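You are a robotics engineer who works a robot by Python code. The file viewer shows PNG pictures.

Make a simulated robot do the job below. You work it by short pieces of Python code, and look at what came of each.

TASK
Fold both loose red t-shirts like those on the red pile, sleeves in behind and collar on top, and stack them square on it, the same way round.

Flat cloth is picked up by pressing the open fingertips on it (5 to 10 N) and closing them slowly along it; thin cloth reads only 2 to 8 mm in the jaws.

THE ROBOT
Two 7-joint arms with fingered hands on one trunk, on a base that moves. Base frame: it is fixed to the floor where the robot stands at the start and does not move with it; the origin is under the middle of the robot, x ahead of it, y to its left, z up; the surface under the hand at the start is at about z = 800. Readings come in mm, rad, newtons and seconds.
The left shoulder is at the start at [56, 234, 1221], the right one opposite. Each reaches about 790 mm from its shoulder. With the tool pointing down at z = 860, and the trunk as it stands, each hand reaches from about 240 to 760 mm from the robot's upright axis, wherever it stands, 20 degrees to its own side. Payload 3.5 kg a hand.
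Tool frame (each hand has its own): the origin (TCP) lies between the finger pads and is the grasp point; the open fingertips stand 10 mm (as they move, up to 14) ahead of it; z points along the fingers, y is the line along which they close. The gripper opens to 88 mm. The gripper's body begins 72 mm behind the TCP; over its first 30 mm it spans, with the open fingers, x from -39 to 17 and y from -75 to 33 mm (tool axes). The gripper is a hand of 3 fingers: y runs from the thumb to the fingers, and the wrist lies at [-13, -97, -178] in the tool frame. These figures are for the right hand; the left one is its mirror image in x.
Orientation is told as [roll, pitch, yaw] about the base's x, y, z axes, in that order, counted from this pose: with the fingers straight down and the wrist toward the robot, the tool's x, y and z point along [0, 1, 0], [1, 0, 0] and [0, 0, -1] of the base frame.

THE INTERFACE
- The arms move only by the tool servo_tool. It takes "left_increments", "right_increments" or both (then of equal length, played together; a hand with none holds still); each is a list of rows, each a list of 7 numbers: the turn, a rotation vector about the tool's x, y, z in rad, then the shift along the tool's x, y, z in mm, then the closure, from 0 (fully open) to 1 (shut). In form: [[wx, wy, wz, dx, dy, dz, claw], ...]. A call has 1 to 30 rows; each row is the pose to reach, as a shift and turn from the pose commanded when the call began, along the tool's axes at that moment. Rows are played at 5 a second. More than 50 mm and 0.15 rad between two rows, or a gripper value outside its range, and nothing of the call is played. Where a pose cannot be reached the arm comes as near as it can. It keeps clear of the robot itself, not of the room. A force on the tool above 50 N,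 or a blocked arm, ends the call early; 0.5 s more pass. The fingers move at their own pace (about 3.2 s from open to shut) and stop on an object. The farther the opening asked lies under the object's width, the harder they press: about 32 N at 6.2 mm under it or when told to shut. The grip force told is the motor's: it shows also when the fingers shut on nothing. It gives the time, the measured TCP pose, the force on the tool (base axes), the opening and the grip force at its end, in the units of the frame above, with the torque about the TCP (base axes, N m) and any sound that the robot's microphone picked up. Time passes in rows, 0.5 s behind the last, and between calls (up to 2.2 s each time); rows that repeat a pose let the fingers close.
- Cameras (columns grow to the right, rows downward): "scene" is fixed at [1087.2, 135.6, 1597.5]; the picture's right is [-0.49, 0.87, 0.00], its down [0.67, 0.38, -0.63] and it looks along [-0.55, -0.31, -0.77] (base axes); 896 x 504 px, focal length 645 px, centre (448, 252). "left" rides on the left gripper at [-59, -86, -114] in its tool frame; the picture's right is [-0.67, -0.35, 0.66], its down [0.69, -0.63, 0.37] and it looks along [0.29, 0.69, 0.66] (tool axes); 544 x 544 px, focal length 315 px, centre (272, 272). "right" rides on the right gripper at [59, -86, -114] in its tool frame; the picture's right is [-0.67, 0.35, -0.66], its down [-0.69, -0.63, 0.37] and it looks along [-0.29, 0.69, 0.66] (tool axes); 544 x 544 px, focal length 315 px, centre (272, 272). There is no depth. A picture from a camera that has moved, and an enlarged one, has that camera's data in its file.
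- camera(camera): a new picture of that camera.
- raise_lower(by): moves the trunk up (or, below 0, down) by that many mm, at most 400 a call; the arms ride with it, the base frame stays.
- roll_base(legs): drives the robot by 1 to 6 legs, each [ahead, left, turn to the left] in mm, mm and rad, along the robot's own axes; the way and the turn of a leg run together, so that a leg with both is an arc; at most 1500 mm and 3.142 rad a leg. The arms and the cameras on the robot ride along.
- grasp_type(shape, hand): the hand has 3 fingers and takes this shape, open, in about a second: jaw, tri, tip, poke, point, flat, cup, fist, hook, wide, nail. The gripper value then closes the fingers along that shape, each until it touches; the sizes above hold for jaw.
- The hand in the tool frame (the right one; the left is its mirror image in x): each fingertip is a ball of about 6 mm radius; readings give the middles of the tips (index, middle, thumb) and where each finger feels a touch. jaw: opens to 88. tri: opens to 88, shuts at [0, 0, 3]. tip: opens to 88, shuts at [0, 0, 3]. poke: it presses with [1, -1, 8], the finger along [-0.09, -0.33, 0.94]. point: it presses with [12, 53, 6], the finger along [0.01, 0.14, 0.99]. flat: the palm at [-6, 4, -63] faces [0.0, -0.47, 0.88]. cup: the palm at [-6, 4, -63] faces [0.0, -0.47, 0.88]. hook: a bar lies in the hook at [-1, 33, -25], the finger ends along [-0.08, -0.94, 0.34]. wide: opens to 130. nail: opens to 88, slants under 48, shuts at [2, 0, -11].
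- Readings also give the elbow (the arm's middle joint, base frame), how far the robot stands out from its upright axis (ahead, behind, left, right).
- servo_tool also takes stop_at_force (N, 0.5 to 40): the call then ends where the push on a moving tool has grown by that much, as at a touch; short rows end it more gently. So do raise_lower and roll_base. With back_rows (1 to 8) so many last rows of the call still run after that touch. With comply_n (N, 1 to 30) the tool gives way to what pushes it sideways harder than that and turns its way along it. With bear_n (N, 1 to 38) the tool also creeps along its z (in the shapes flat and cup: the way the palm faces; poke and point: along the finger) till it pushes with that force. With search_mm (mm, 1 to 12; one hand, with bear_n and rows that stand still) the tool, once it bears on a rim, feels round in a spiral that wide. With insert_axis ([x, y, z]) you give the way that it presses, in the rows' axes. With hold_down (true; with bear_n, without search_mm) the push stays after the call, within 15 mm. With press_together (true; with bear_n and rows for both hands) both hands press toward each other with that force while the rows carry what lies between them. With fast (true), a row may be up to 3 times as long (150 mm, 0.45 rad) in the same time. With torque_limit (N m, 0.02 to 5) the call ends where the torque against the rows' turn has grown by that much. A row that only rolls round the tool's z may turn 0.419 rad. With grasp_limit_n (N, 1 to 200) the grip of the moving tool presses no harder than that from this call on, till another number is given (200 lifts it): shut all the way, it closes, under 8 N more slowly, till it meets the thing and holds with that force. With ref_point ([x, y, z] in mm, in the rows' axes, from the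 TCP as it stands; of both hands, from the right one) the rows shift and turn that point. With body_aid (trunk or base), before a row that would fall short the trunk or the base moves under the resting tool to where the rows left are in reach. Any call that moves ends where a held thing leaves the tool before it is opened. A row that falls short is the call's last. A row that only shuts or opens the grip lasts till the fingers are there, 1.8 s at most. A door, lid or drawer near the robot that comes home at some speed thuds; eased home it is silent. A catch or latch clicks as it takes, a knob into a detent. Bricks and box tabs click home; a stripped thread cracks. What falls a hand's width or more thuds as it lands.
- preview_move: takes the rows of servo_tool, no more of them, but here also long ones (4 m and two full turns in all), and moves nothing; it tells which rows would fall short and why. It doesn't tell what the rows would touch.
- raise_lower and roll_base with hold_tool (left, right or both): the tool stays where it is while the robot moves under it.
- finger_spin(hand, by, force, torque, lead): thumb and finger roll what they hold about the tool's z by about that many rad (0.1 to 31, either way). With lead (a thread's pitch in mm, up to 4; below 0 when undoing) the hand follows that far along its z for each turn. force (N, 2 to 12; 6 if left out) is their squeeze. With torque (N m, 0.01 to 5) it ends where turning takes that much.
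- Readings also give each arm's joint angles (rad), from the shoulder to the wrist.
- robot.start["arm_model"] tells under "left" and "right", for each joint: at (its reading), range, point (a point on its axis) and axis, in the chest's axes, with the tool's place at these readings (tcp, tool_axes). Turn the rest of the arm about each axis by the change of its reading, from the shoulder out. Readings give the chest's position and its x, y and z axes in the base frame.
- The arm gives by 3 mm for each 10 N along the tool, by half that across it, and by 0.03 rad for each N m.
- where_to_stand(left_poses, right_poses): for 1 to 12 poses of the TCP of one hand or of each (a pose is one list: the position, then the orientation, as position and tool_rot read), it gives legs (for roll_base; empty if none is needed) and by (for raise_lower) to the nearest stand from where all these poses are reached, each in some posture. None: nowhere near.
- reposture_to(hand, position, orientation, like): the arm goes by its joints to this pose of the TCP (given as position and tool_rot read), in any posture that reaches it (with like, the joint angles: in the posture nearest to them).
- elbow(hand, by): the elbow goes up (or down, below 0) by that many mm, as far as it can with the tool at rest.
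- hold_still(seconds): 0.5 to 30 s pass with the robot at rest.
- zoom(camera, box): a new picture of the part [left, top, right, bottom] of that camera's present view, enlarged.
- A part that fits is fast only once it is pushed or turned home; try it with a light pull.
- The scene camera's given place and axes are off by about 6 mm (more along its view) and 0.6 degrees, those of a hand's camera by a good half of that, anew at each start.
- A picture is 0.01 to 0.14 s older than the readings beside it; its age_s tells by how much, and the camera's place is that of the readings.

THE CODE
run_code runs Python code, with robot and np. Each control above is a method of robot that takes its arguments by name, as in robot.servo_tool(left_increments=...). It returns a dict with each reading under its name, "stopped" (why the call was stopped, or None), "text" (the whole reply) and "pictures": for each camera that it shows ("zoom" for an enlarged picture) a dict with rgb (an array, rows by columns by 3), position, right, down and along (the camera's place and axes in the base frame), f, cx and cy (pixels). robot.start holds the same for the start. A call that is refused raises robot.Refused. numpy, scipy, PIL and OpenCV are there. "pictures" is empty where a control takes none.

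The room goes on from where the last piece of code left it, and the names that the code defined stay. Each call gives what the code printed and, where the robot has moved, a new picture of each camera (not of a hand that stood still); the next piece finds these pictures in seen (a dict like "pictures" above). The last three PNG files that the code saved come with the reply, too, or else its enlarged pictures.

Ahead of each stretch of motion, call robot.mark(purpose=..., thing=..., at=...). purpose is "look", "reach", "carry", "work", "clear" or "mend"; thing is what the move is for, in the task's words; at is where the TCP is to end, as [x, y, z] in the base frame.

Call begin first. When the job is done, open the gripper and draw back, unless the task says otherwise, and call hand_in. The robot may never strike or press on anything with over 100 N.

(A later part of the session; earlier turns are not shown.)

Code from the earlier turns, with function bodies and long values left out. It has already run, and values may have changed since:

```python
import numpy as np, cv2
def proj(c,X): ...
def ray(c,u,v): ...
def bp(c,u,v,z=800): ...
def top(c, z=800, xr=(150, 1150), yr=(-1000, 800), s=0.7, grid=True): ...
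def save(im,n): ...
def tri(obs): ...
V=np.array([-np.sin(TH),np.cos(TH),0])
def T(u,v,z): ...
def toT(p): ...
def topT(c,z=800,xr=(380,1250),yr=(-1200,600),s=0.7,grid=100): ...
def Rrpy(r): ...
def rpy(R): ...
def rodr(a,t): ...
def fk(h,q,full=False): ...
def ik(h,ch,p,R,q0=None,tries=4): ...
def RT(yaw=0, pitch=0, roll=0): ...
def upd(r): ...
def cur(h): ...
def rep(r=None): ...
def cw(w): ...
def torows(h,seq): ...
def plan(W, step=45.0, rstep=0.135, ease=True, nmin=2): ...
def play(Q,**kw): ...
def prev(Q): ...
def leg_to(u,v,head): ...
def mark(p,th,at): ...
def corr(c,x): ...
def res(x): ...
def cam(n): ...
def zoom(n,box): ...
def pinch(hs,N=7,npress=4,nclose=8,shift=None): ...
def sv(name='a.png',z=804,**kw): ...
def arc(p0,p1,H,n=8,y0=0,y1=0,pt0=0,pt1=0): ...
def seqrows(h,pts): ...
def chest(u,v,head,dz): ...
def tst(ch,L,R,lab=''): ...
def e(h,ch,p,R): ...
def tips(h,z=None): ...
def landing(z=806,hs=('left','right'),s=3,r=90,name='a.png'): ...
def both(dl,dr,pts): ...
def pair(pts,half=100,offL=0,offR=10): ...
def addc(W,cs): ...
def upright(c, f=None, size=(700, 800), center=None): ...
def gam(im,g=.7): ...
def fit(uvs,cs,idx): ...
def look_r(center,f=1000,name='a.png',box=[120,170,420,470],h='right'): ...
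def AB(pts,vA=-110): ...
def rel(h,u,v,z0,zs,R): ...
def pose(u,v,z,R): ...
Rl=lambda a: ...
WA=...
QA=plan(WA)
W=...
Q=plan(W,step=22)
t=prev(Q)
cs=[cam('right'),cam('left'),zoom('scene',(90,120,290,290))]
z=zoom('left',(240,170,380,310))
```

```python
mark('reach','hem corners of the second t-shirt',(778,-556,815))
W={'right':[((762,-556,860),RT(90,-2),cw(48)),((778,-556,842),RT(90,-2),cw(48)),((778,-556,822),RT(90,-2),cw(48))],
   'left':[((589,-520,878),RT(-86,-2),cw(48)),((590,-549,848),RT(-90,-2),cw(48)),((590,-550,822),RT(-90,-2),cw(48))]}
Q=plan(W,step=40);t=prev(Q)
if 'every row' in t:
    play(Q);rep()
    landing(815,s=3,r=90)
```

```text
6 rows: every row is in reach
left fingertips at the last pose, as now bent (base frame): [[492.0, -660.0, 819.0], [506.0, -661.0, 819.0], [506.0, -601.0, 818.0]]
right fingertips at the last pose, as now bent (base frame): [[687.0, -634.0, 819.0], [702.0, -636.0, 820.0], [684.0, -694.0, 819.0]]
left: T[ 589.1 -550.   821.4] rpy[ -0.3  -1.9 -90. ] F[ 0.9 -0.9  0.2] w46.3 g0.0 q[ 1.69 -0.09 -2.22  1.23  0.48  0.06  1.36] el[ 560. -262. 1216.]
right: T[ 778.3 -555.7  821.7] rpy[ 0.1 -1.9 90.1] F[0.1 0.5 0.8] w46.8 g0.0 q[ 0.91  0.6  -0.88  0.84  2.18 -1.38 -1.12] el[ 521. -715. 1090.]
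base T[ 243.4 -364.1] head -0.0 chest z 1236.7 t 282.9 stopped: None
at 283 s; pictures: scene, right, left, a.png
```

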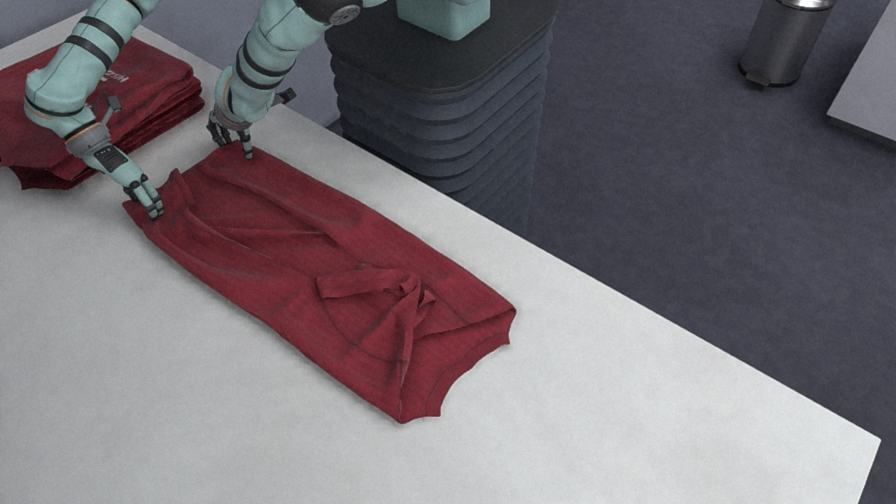

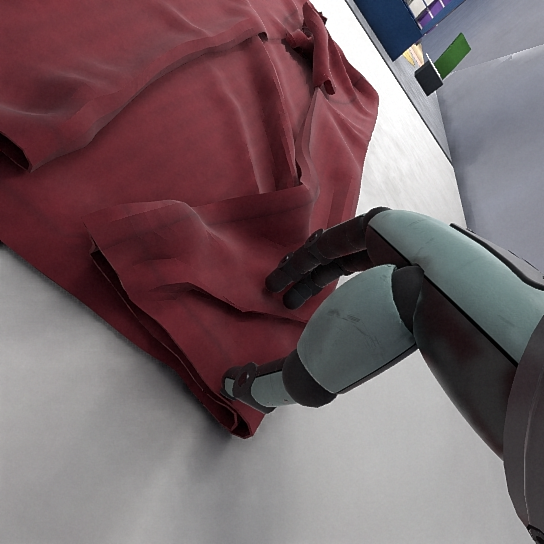

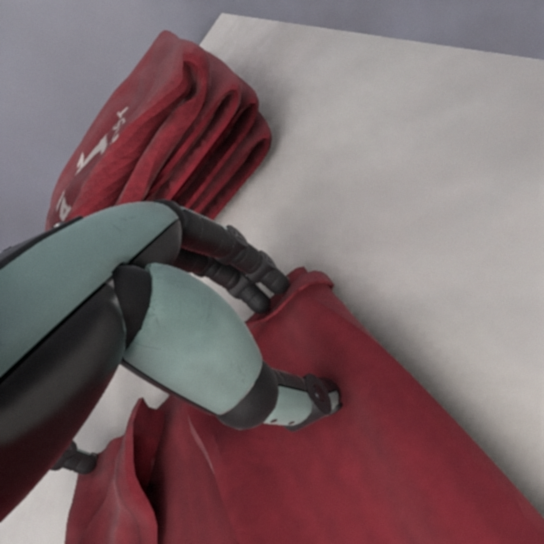

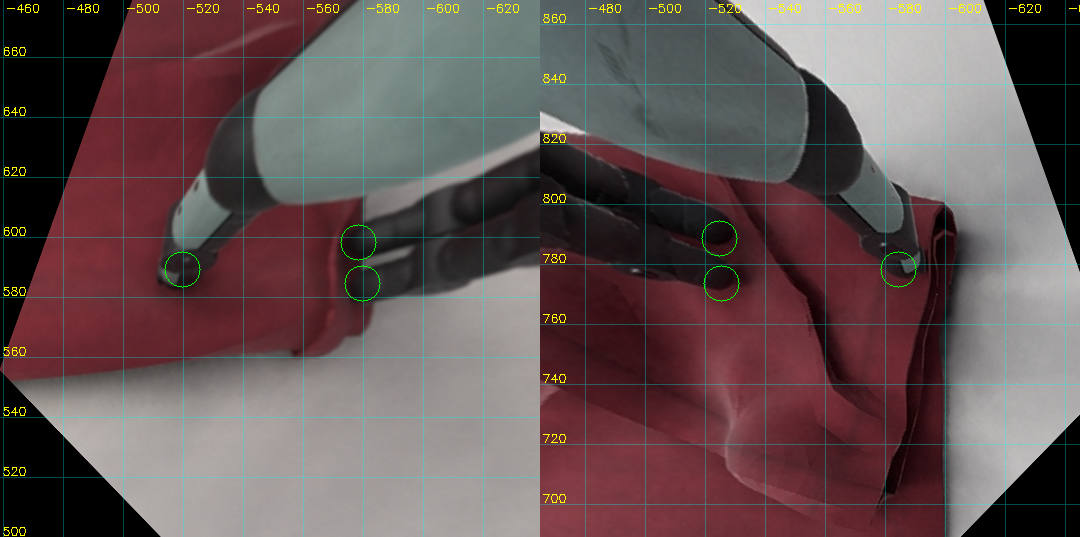

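```python
mark('work','hem of the second t-shirt',(778,-556,812))
pinch(['left','right'],N=8,npress=5,nclose=10);rep()
W=both((590,-550),(778,-553),[(0,8,840,RT(-90,-2),RT(90,-2)),(0,30,890,RT(-90,-2),RT(90,-2))])
Q=plan(W,step=30);play(Q);rep()
z=zoom('scene',(90,80,330,280));save(z['rgb'],'b.png')
```

```text
left: T[ 589.3 -550.6  812.4] rpy[ -0.2  -2.1 -90. ] F[ 0.9 -0.1  9. ] w7.4 g32.0 q[ 1.66 -0.11 -2.23  1.19  0.48  0.07  1.35] el[ 557. -264. 1205.]
right: T[ 778.3 -554.4  812.9] rpy[-0.1 -2.  90.2] F[-0.3  1.4 10.1] w8.4 g32.4 q[ 0.91  0.57 -0.87  0.77  2.18 -1.38 -1.17] el[ 524. -705. 1086.]
base T[ 243.4 -364.1] head -0.0 chest z 1236.7 t 290.1 stopped: None
left: T[ 590.2 -520.   887.4] rpy[ -0.3  -2.  -90. ] F[ 0.2 -1.3 -0.4] w7.0 g31.7 q[ 1.85  0.1  -2.14  1.52  0.52 -0.01  1.37] el[ 576. -228. 1280.]
right: T[ 778.9 -524.3  886.3] rpy[ 0.  -1.8 90.1] F[0.8 0.3 0.4] w8.2 g32.1 q[ 0.96  0.69 -0.88  1.09  2.16 -1.39 -0.87] el[ 526. -732. 1113.]
base T[ 243.4 -364.1] head -0.0 chest z 1236.6 t 291.5 stopped: None
at 292 s; pictures: scene, right, left, b.png
```

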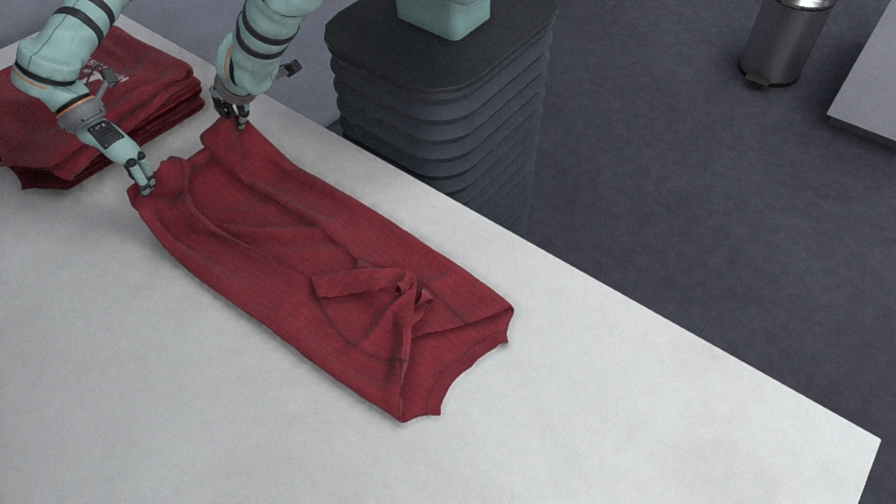

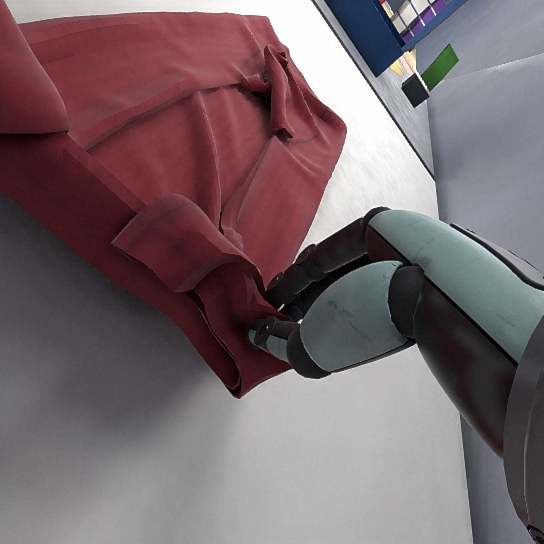

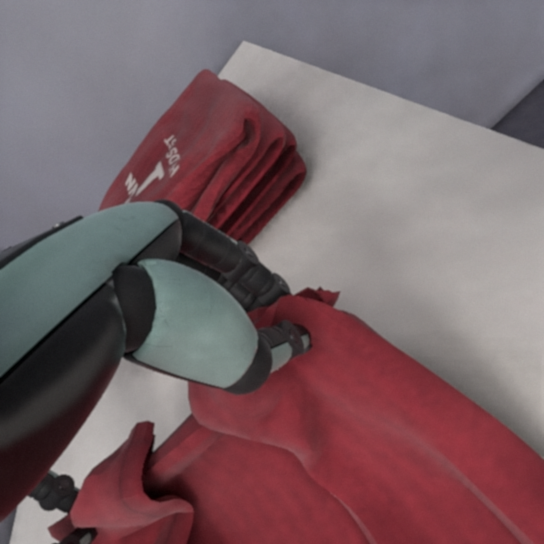

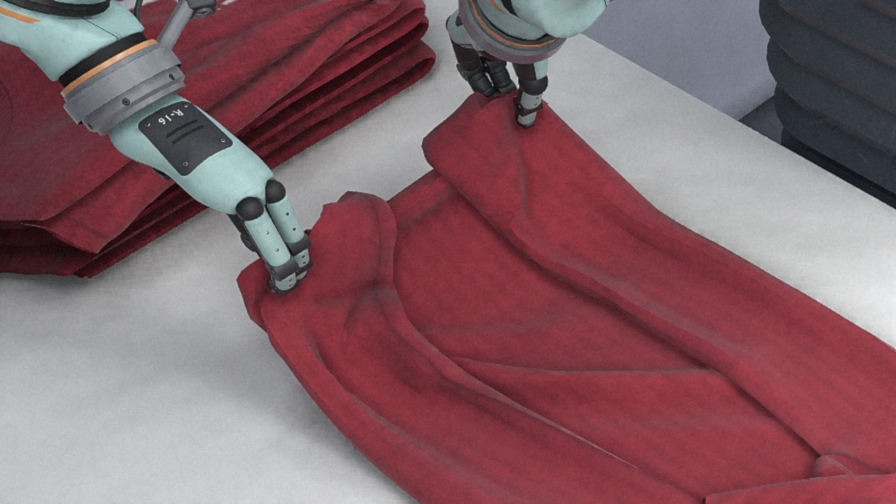

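```python
Rn,Rf=RT(-90,-2),RT(90,-2)
mark('work','hem of the second t-shirt',(778,-66,838))
Q=plan(both((590,0),(780,-3),[(0,-480,940,Rn,Rf),(0,-427,968,Rn,Rf)]),step=40);t=prev(Q)
if 'every row' in t:
    play(Q)
    upd(robot.roll_base(legs=[leg_to(243,-74,0)]));rep()
    Q=plan(both((589,0),(779,-3),[(0,-100,925,Rn,Rf),(0,-76,875,Rn,Rf),(0,-68,842,Rn,Rf)]),step=35);t=prev(Q)
    if 'every row' in t:
        play(Q);rep()
    sv('c.png',xr=(450,1000),yr=(-500,150),s=1.8,grid=50,z=812)
```

```text
5 rows: every row is in reach
left fingertips at the last pose, as now bent (base frame): [[514.0, -518.0, 965.0], [524.0, -520.0, 965.0], [520.0, -505.0, 968.0]]
right fingertips at the last pose, as now bent (base frame): [[705.0, -529.0, 966.0], [718.0, -531.0, 966.0], [706.0, -545.0, 967.0]]
left: T[ 589.7 -146.4  967.8] rpy[  0.2  -1.9 -90.2] F[-0.1 -0.1  1. ] w7.0 g32.1 q[ 2.    0.48 -2.14  1.93  0.49 -0.03  1.32] el[ 576.  148. 1361.]
right: T[ 779.7 -149.9  967.9] rpy[ 0.3 -2.3 89.8] F[0.6 0.6 0.3] w6.0 g32.6 q[ 1.14  0.63 -0.96  1.22  2.14 -1.36 -0.57] el[ 557. -418. 1151.]
base T[246.  -79.7] head -0.4 chest z 1236.7 t 295.3 stopped: None
6 rows: every row is in reach
left fingertips at the last pose, as now bent (base frame): [[566.0, -161.0, 839.0], [577.0, -163.0, 839.0], [572.0, -148.0, 842.0]]
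right fingertips at the last pose, as now bent (base frame): [[757.0, -172.0, 839.0], [774.0, -177.0, 840.0], [758.0, -188.0, 841.0]]
left: T[588.5 -64.6 841.7] rpy[  0.2  -2.1 -90.1] F[-0.7  0.1  2.9] w7.0 g31.7 q[ 1.56  0.6  -2.15  1.83  0.3  -0.09  1.11] el[ 587.  223. 1238.]
right: T[779.1 -68.4 841.8] rpy[ 0.2 -1.9 89.9] F[-0.1  0.2  1.3] w6.0 g31.7 q[ 1.08  0.24 -0.97  0.74  1.97 -1.19 -0.87] el[ 552. -314. 1096.]
base T[245.9 -79.9] head -0.4 chest z 1236.7 t 297.3 stopped: None
at 297 s; pictures: scene, right, left, c.png
```

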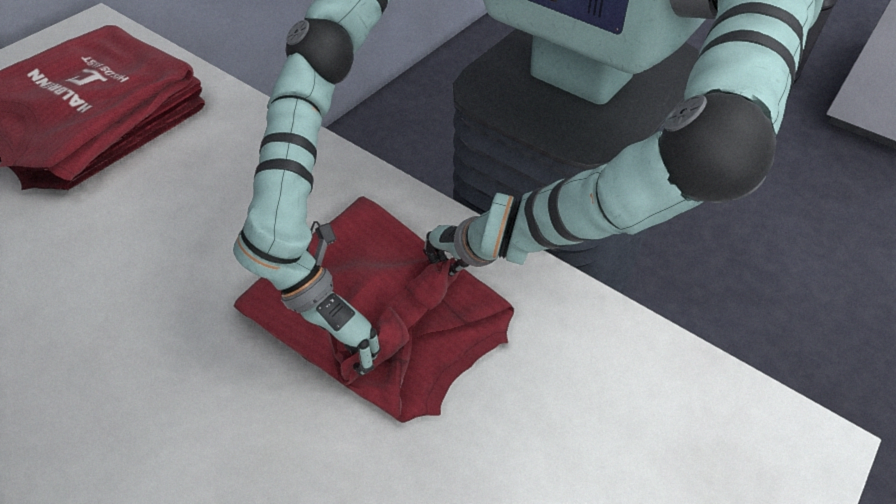

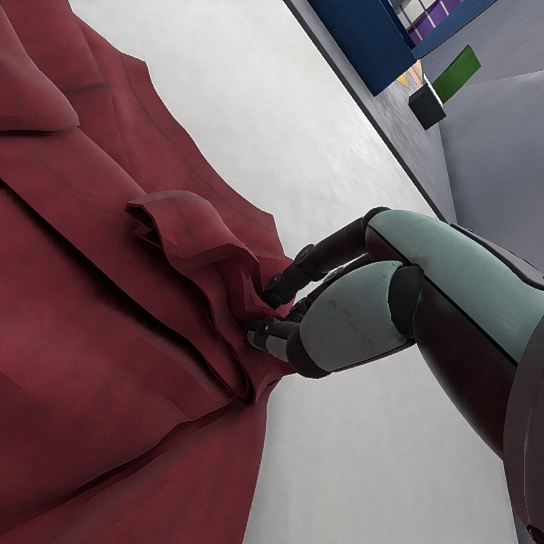

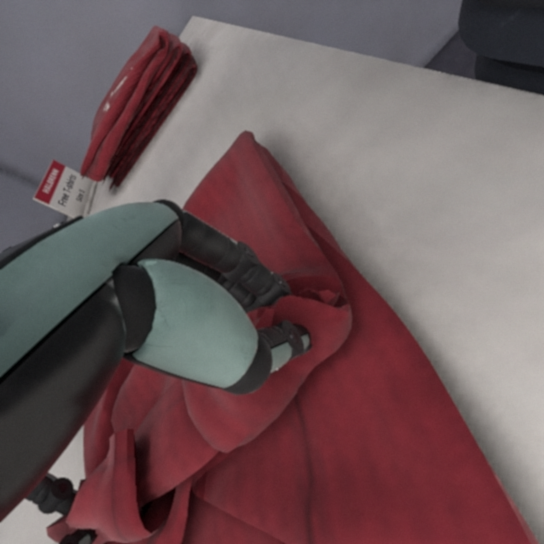

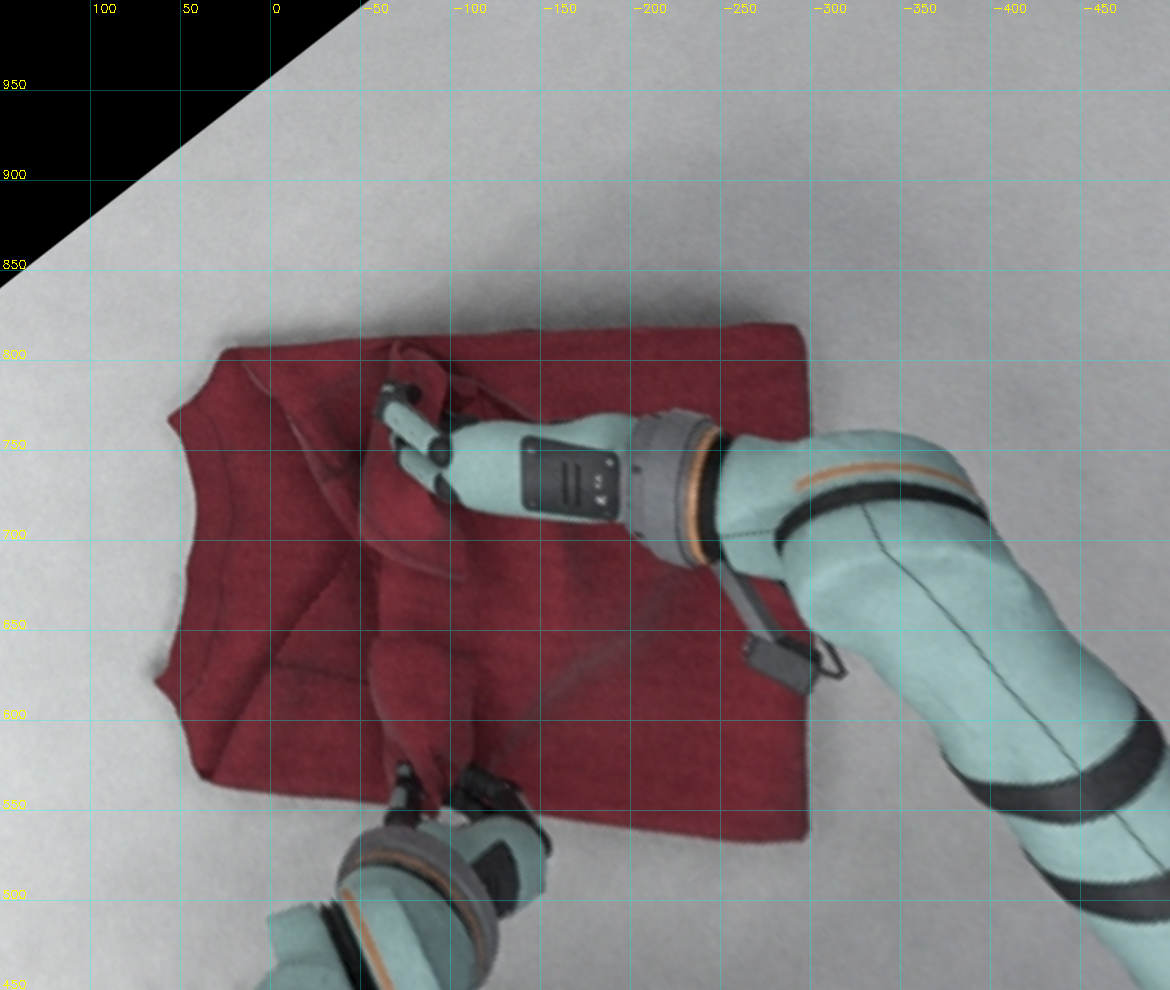

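```python
def rel2(h,u,v,z0,zs,R):
    pts=[]
    for dv,z,w in [(3,z0-1,12),(8,zs,19),(14,zs,26),(22,zs,32),(34,zs,36),(50,zs-1,38),(68,zs-2,40),(86,zs-2,42),(98,zs+8,44),(102,zs+35,46),(98,zs+70,48)]:
        pts.append(((u,v+dv,z),R,cw(w)))
    return seqrows(h,pts)
Q={'left':rel2('left',589,-66,842,839,Rn),'right':rel2('right',779,-69,842,839,Rf)}
t=prev(Q)
if 'every row' in t:
    mark('clear','hem of the second t-shirt',(779,29,909));play(Q);rep()
    sv('c.png',xr=(450,1000),yr=(-500,150),s=1.8,grid=50,z=818)
```

```text
11 rows: right hand would fall short: row 8, 9 (row 8: the arm is stretched; short by 19.0 mm and 0.0 rad; another posture of the arm reaches the last pose; with body_aid the robot looks for a place from which the rows are in reach)
left fingertips at the last pose, as now bent (base frame): [[581.0, -65.0, 907.0], [592.0, -66.0, 907.0], [587.0, -52.0, 909.0]]
right fingertips at the last pose, as now bent (base frame): [[770.0, -75.0, 906.0], [788.0, -80.0, 907.0], [771.0, -92.0, 908.0]]
at 297 s; pictures: scene
```

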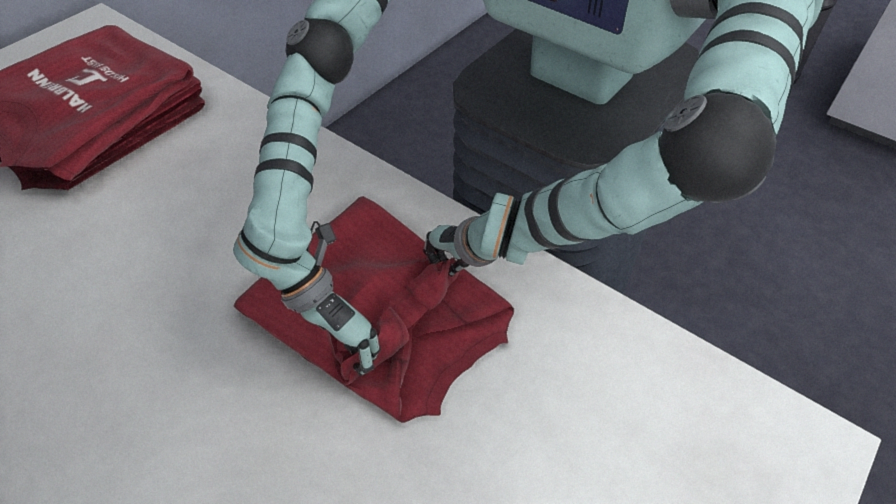

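```python
def rel2(h,u,v,z0,zs,yaw,p1,lean=0,uu=0):
    pts=[];L=[(3,z0-1,12),(8,zs,19),(14,zs,26),(22,zs,32),(34,zs,36),(50,zs-1,38),(68,zs-2,40),(86,zs-2,42),(98,zs+8,44),(100,zs+35,46),(90,zs+70,48)]
    for i,(dv,z,w) in enumerate(L):
        f=min(1,dv/86) if i<8 else 1;pt=-2+(p1+2)*f
        pts.append(((u+uu*f,v+dv,z+(w/2+6)*abs(np.sin(np.radians(pt+2)))*.7),Rl(lean*f)@RT(yaw,pt),cw(w)))
    return seqrows(h,pts)
Q={'left':rel2('left',589,-66,842,839,-90,-2),'right':rel2('right',779,-69,842,839,90,-14,-5,-3)}
t=prev(Q)
if 'every row' in t:
    mark('clear','hem of the second t-shirt',(776,21,913));play(Q);rep()
    sv('c.png',xr=(450,1000),yr=(-500,150),s=1.8,grid=50,z=818)
```

```text
11 rows: every row is in reach
left fingertips at the last pose, as now bent (base frame): [[580.0, -73.0, 907.0], [591.0, -74.0, 907.0], [586.0, -60.0, 909.0]]
right fingertips at the last pose, as now bent (base frame): [[766.0, -83.0, 912.0], [784.0, -87.0, 914.0], [767.0, -99.0, 911.0]]
left: T[588.6  23.1 909.4] rpy[ -0.2  -2.1 -89.7] F[-0.2  0.3 -0.3] w47.0 g0.2 q[ 1.76  0.91 -2.29  2.06  0.23  0.07  1.04] el[ 556.  293. 1316.]
right: T[775.3  20.8 913.1] rpy[ -5.3 -13.5  91.2] F[0.1 1.  0. ] w46.6 g0.1 q[ 1.12  0.21 -0.95  0.92  1.95 -1.02 -0.83] el[ 557. -302. 1105.]
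base T[245.9 -79.9] head -0.4 chest z 1236.2 t 300.0 stopped: None
at 300 s; pictures: scene, right, left, c.png
```

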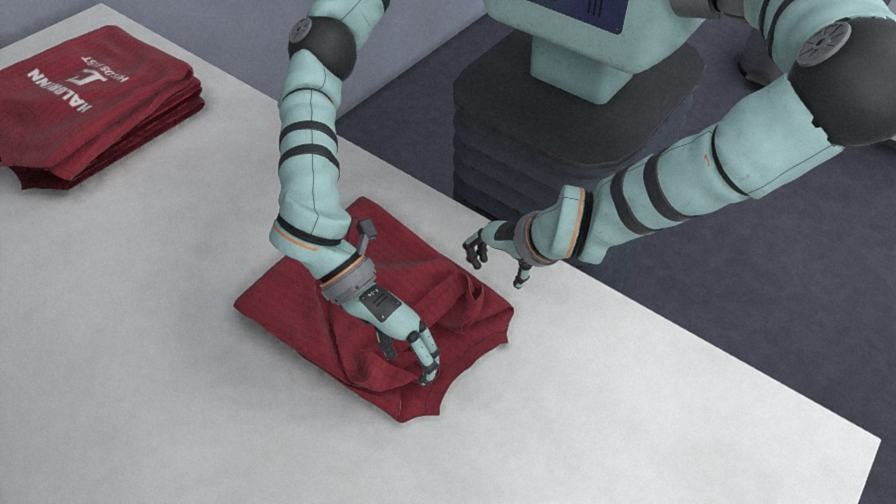

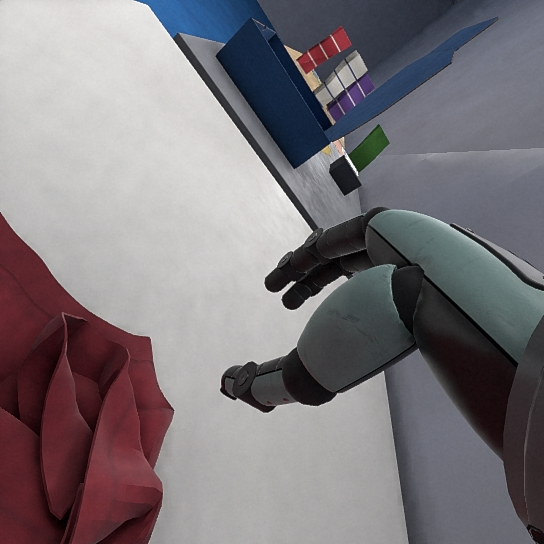

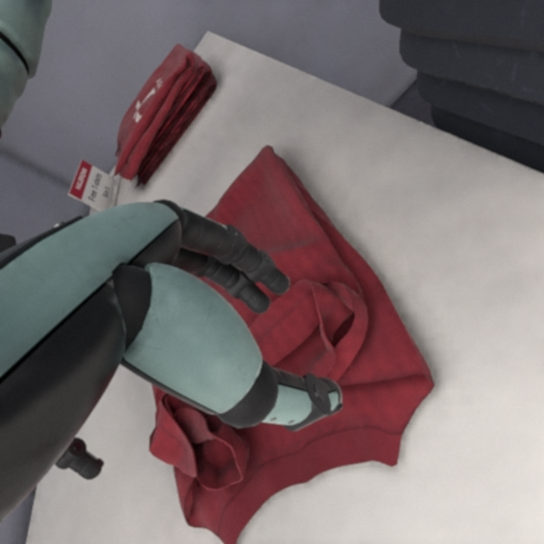

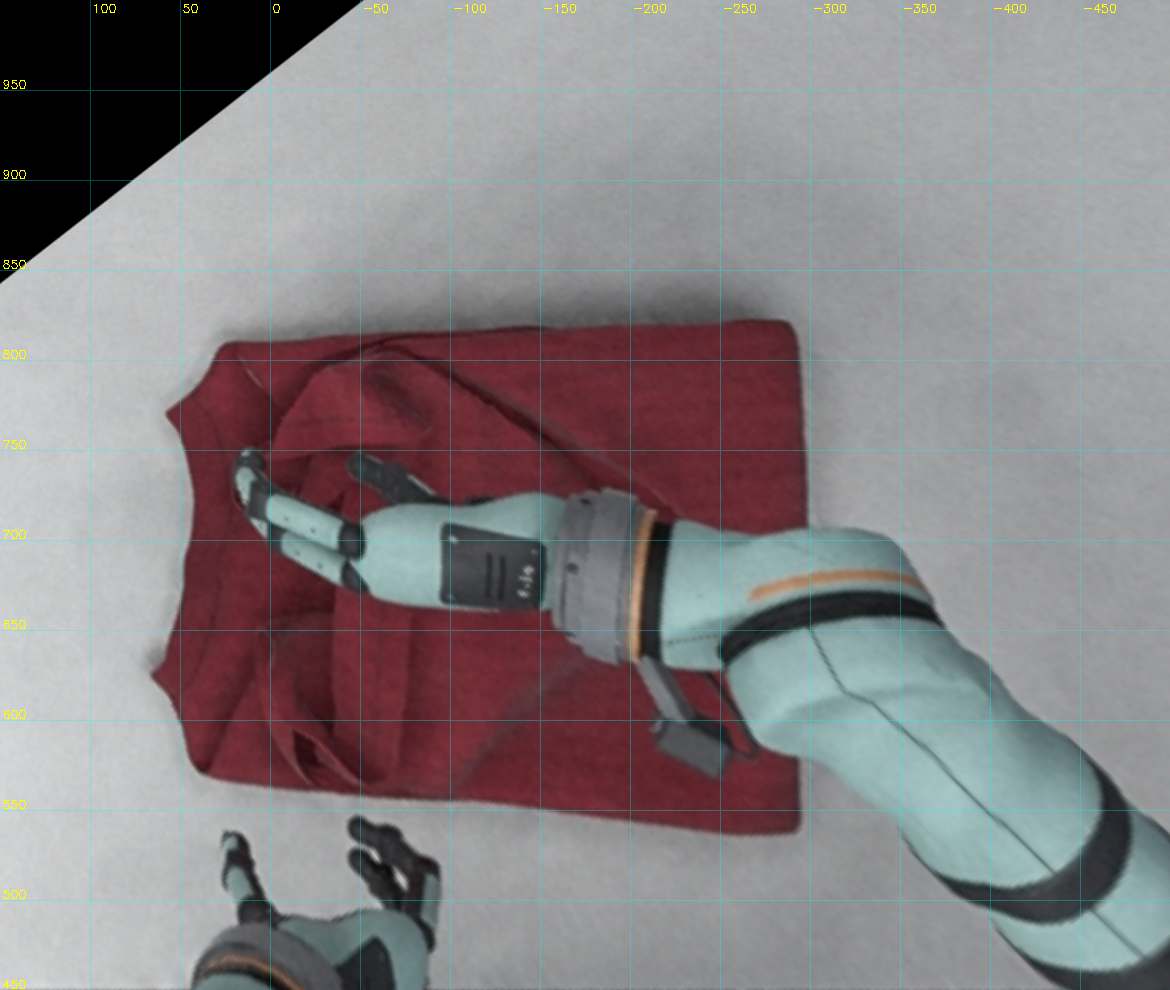

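```python
z=zoom('scene',(320,240,530,430));save(z['rgb'],'a.png')
z=zoom('left',(140,250,440,544));save(z['rgb'],'b.png')
z=zoom('right',(0,300,244,544));save(z['rgb'],'c.png')
```

```text
at 300 s; pictures: a.png, b.png, c.png
```

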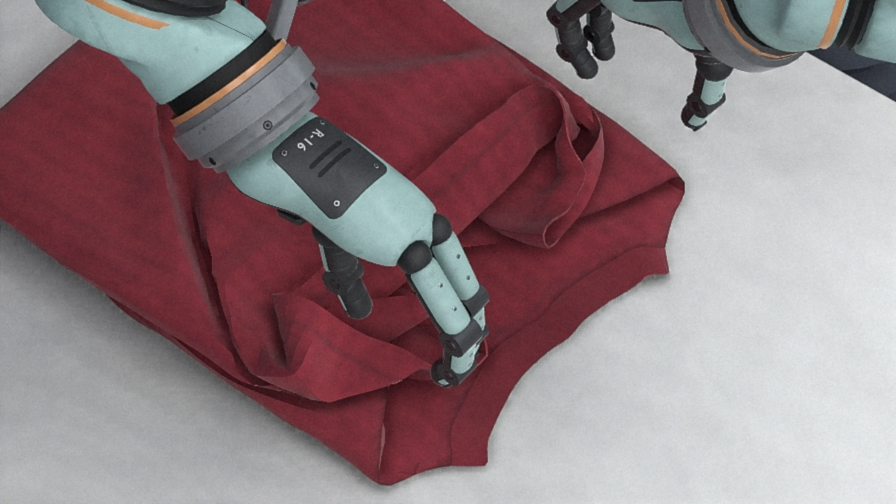

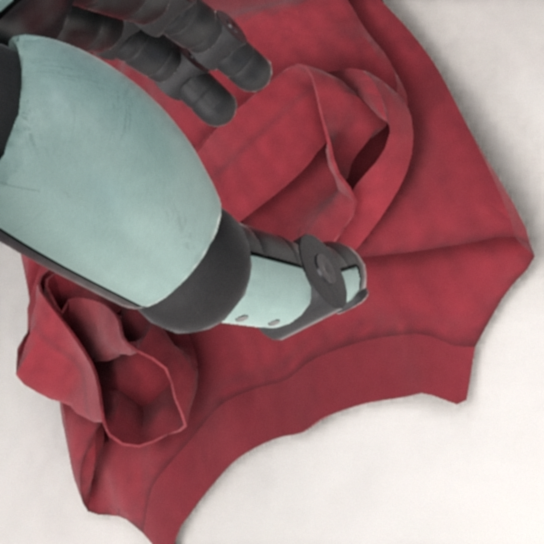

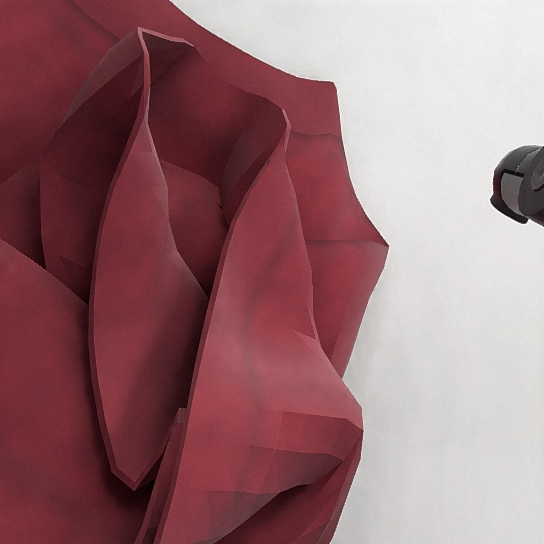

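```python
zs_=zoom('scene',(320,240,530,430));zl=zoom('left',(140,250,440,544));zr=cam('right')
ims=[]
for zz in (825,840):
    ims.append(np.hstack([topT(c,zz,xr=(550,830),yr=(-140,60),s=2,grid=20) for c in (zs_,zl,zr)]))
save(np.vstack(ims),'a.png')
for nm,o in {'near flap tip':[(zs_,548,246),(zl,349,248)],'cuff near end':[(zs_,536,82),(zl,303,65)]}.items():
    X,e=tri(o);print(nm,toT(X).round(),e)
```

```text
near flap tip [634.  -5. 786.] [array([0.5, 0.5]), array([-0.4, -0.7])]
cuff near end [586. -51. 848.] [array([1.7, 4.3]), array([-2.4, -5.7])]
at 300 s; pictures: a.png
```

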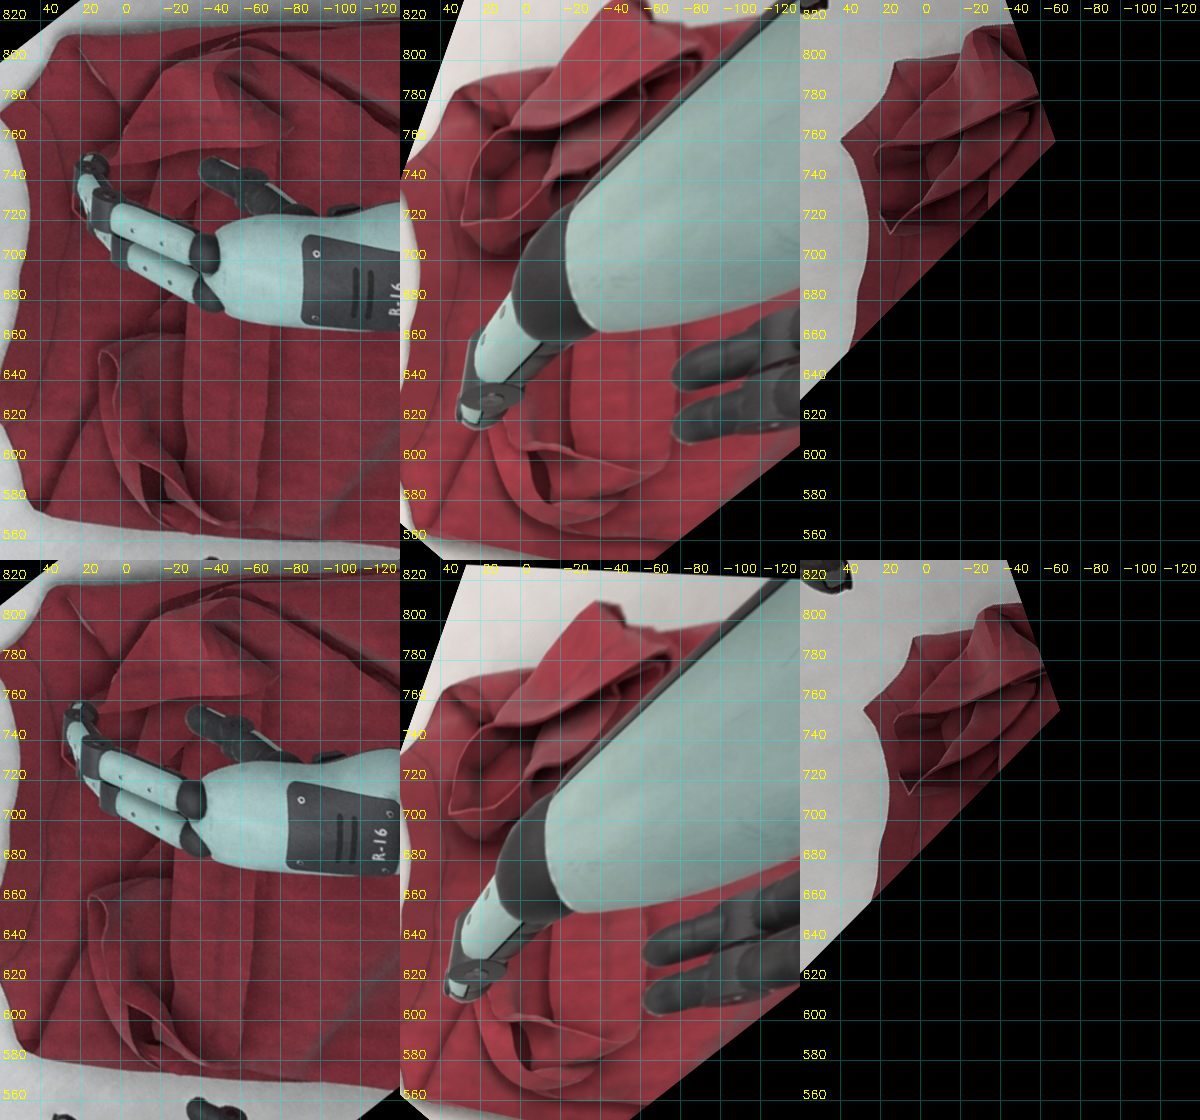

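```python
RL_=RT(-90,-6);RR_=Rl(-3)@RT(90,-1)
pts=[(-60,900),(-120,880),(-136,850),(-128,838),(-95,837),(-50,837),(-12,836),(-2,850),(-15,890)]
W={'left':[((614,v,z),RL_,cw(48)) for v,z in pts],'right':[((762,v,z),RR_,cw(48)) for v,z in pts]}
Q=plan(W,step=30);t=prev(Q)
if 'every row' in t:
    mark('mend','hem of the second t-shirt',(762,-12,836));play(Q);rep()
    sv('c.png',xr=(450,1000),yr=(-500,150),s=1.8,grid=50,z=818)
    z=zoom('scene',(320,240,530,430));save(z['rgb'],'a.png')
```

```text
14 rows: every row is in reach
left fingertips at the last pose, as now bent (base frame): [[596.0, -135.0, 890.0], [611.0, -137.0, 890.0], [611.0, -77.0, 884.0]]
right fingertips at the last pose, as now bent (base frame): [[751.0, -97.0, 887.0], [765.0, -98.0, 887.0], [747.0, -157.0, 886.0]]
left: T[614.5 -15.6 890.3] rpy[ -0.1  -5.9 -90. ] F[ 0.8  0.5 -0.3] w48.0 g0.0 q[ 1.65  0.81 -2.18  1.9   0.25  0.12  1.01] el[ 570.  274. 1281.]
right: T[761.8 -14.7 890.1] rpy[-3.2 -1.4 90.4] F[ 0.8  0.9 -0.4] w46.8 g0.1 q[ 1.16  0.28 -1.1   1.    1.87 -1.08 -0.61] el[ 563. -318. 1117.]
base T[246.  -79.9] head -0.4 chest z 1236.9 t 304.1 stopped: None
at 304 s; pictures: scene, right, left, c.png, a.png
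```

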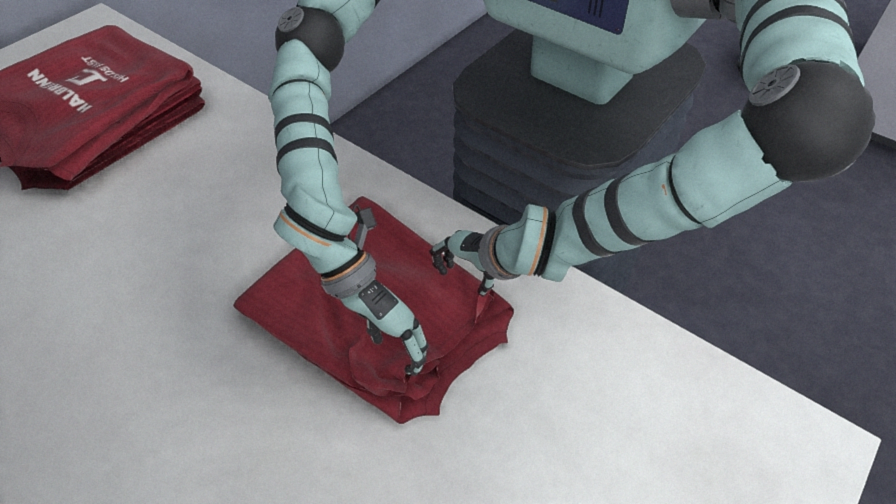

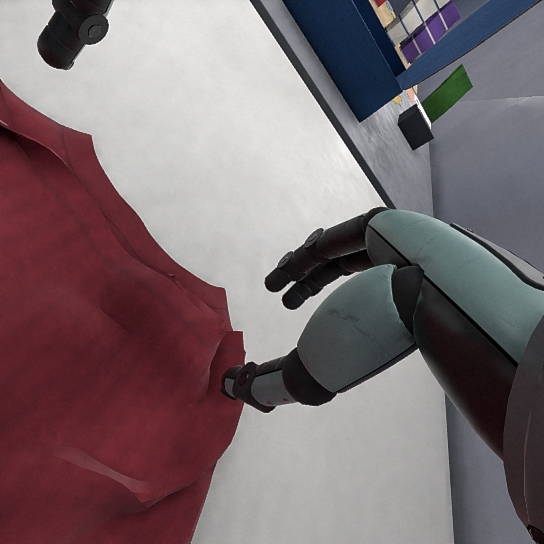

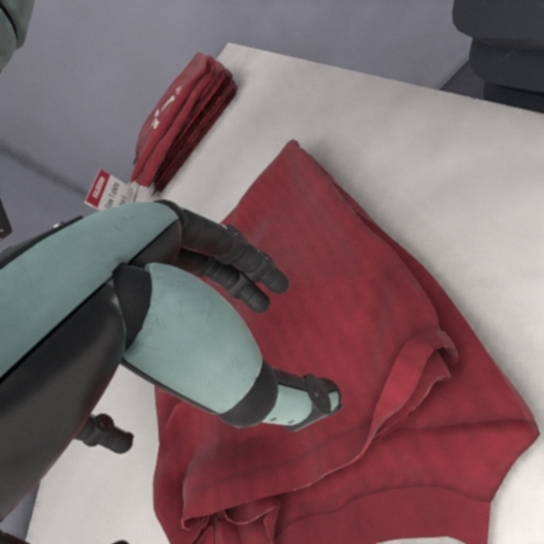

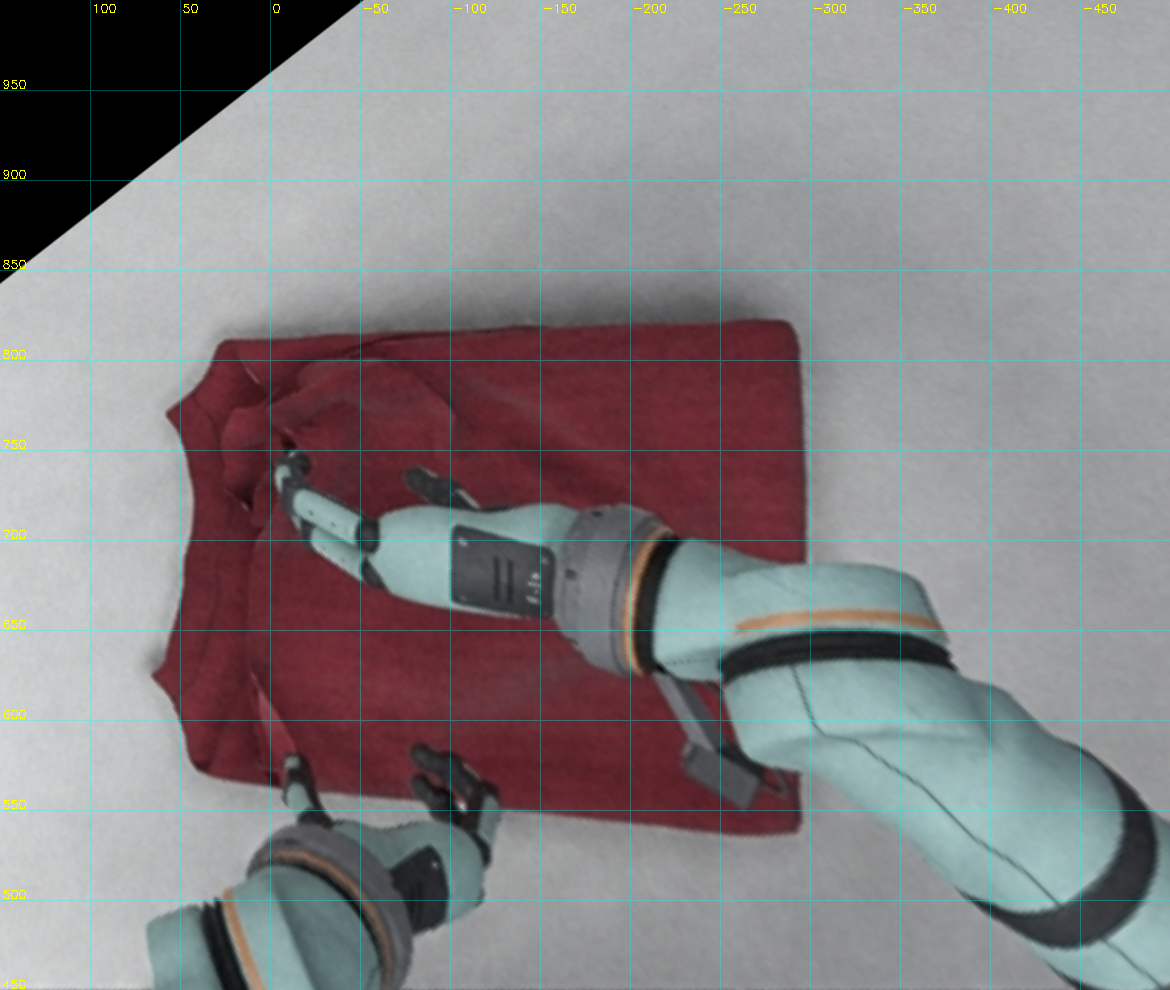

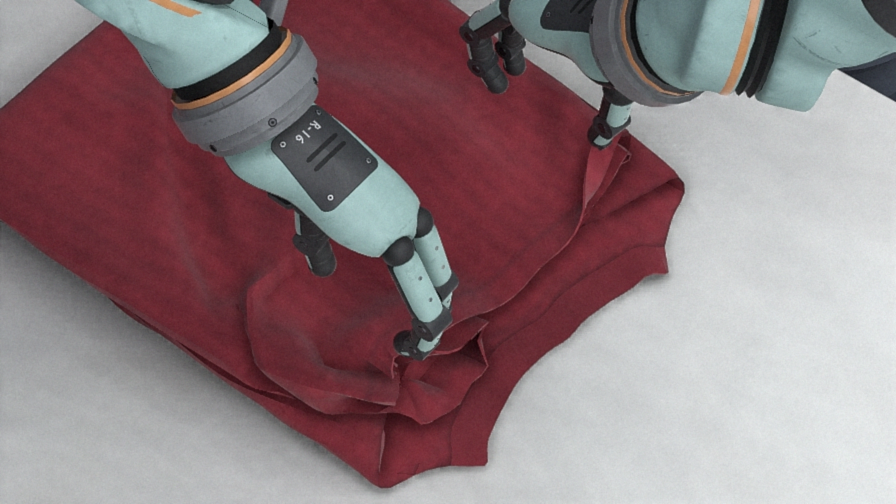

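```python
z=zoom('scene',(0,10,230,200));save(z['rgb'],'a.png')
save(topT(z,875,xr=(480,930),yr=(-1060,-640),s=2,grid=50),'b.png')
z=zoom('left',(80,40,260,220));save(z['rgb'],'c.png')
```

```text
at 304 s; pictures: a.png, b.png, c.png
```

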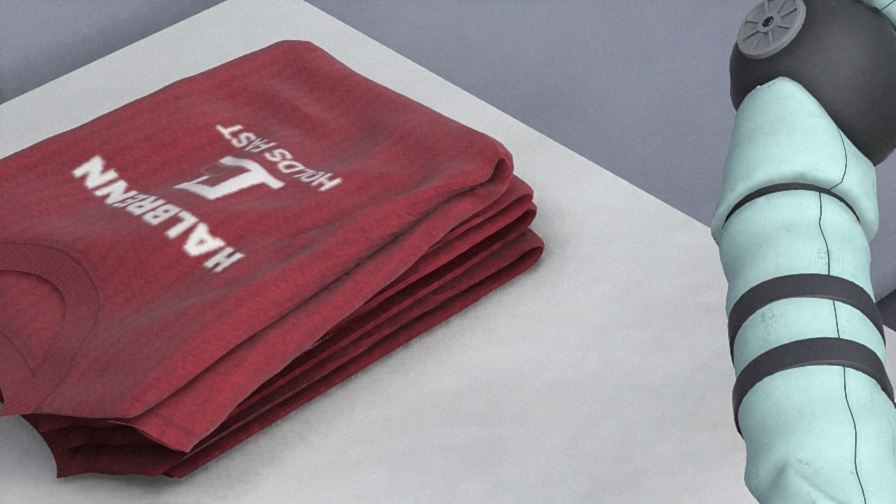

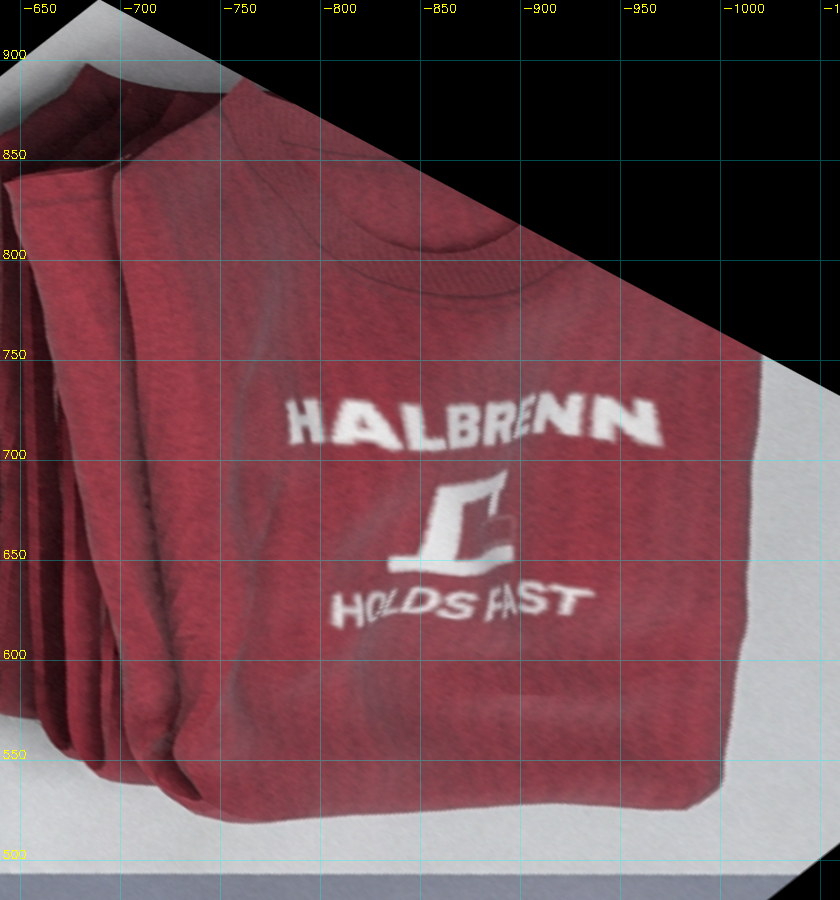

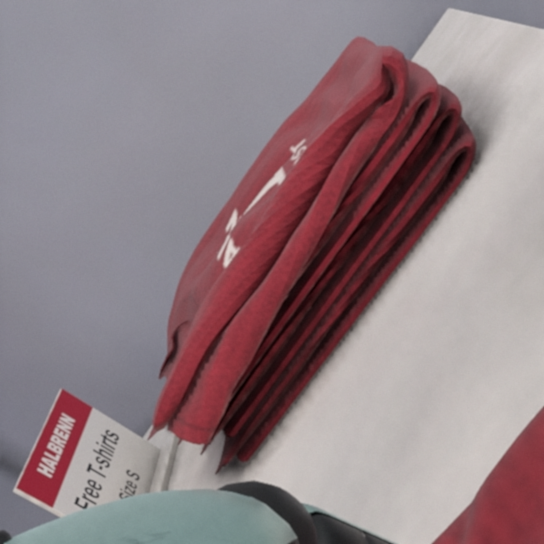

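```python
mark('reach','fold of the second t-shirt',(786,-283,825))
upd(robot.roll_base(legs=[leg_to(212,-68,-27)]));rep()
W={'right':[((680,-330,925),RT(10,0),cw(48)),((610,-365,925),RT(-45,0),cw(48)),((574,-315,895),RT(-76,1),cw(48)),((572,-288,868),RT(-80,1.5),cw(48))],
   'left':[((630,-130,925),RT(-108,0),cw(48)),((735,-150,925),RT(-96,0),cw(48)),((782,-240,895),RT(-90,1),cw(48)),((786,-282,868),RT(-90,1.5),cw(48))]}
Q=plan(W);t=prev(Q)
```

```text
left: T[ 568.6 -176.6  890.4] rpy[-1.000e-01 -5.900e+00 -1.166e+02] F[ 0.2  0.1 -1.1] w48.0 g0.1 q[ 1.65  0.8  -2.18  1.9   0.25  0.12  1.01] el[ 659.  102. 1281.]
right: T[ 700.5 -241.9  890.2] rpy[-3.2 -1.4 63.8] F[0.4 0.3 0.7] w46.8 g0.1 q[ 1.16  0.28 -1.09  1.    1.87 -1.09 -0.61] el[ 388. -423. 1117.]
base T[213.5 -64.9] head -27.0 chest z 1236.9 t 305.7 stopped: None
21 rows: every row is in reach
left fingertips at the last pose, as now bent (base frame): [[727.0, -423.0, 864.0], [742.0, -425.0, 864.0], [742.0, -365.0, 866.0]]
right fingertips at the last pose, as now bent (base frame): [[530.0, -398.0, 864.0], [516.0, -399.0, 863.0], [523.0, -339.0, 865.0]]
at 306 s; pictures: scene, right, left
```

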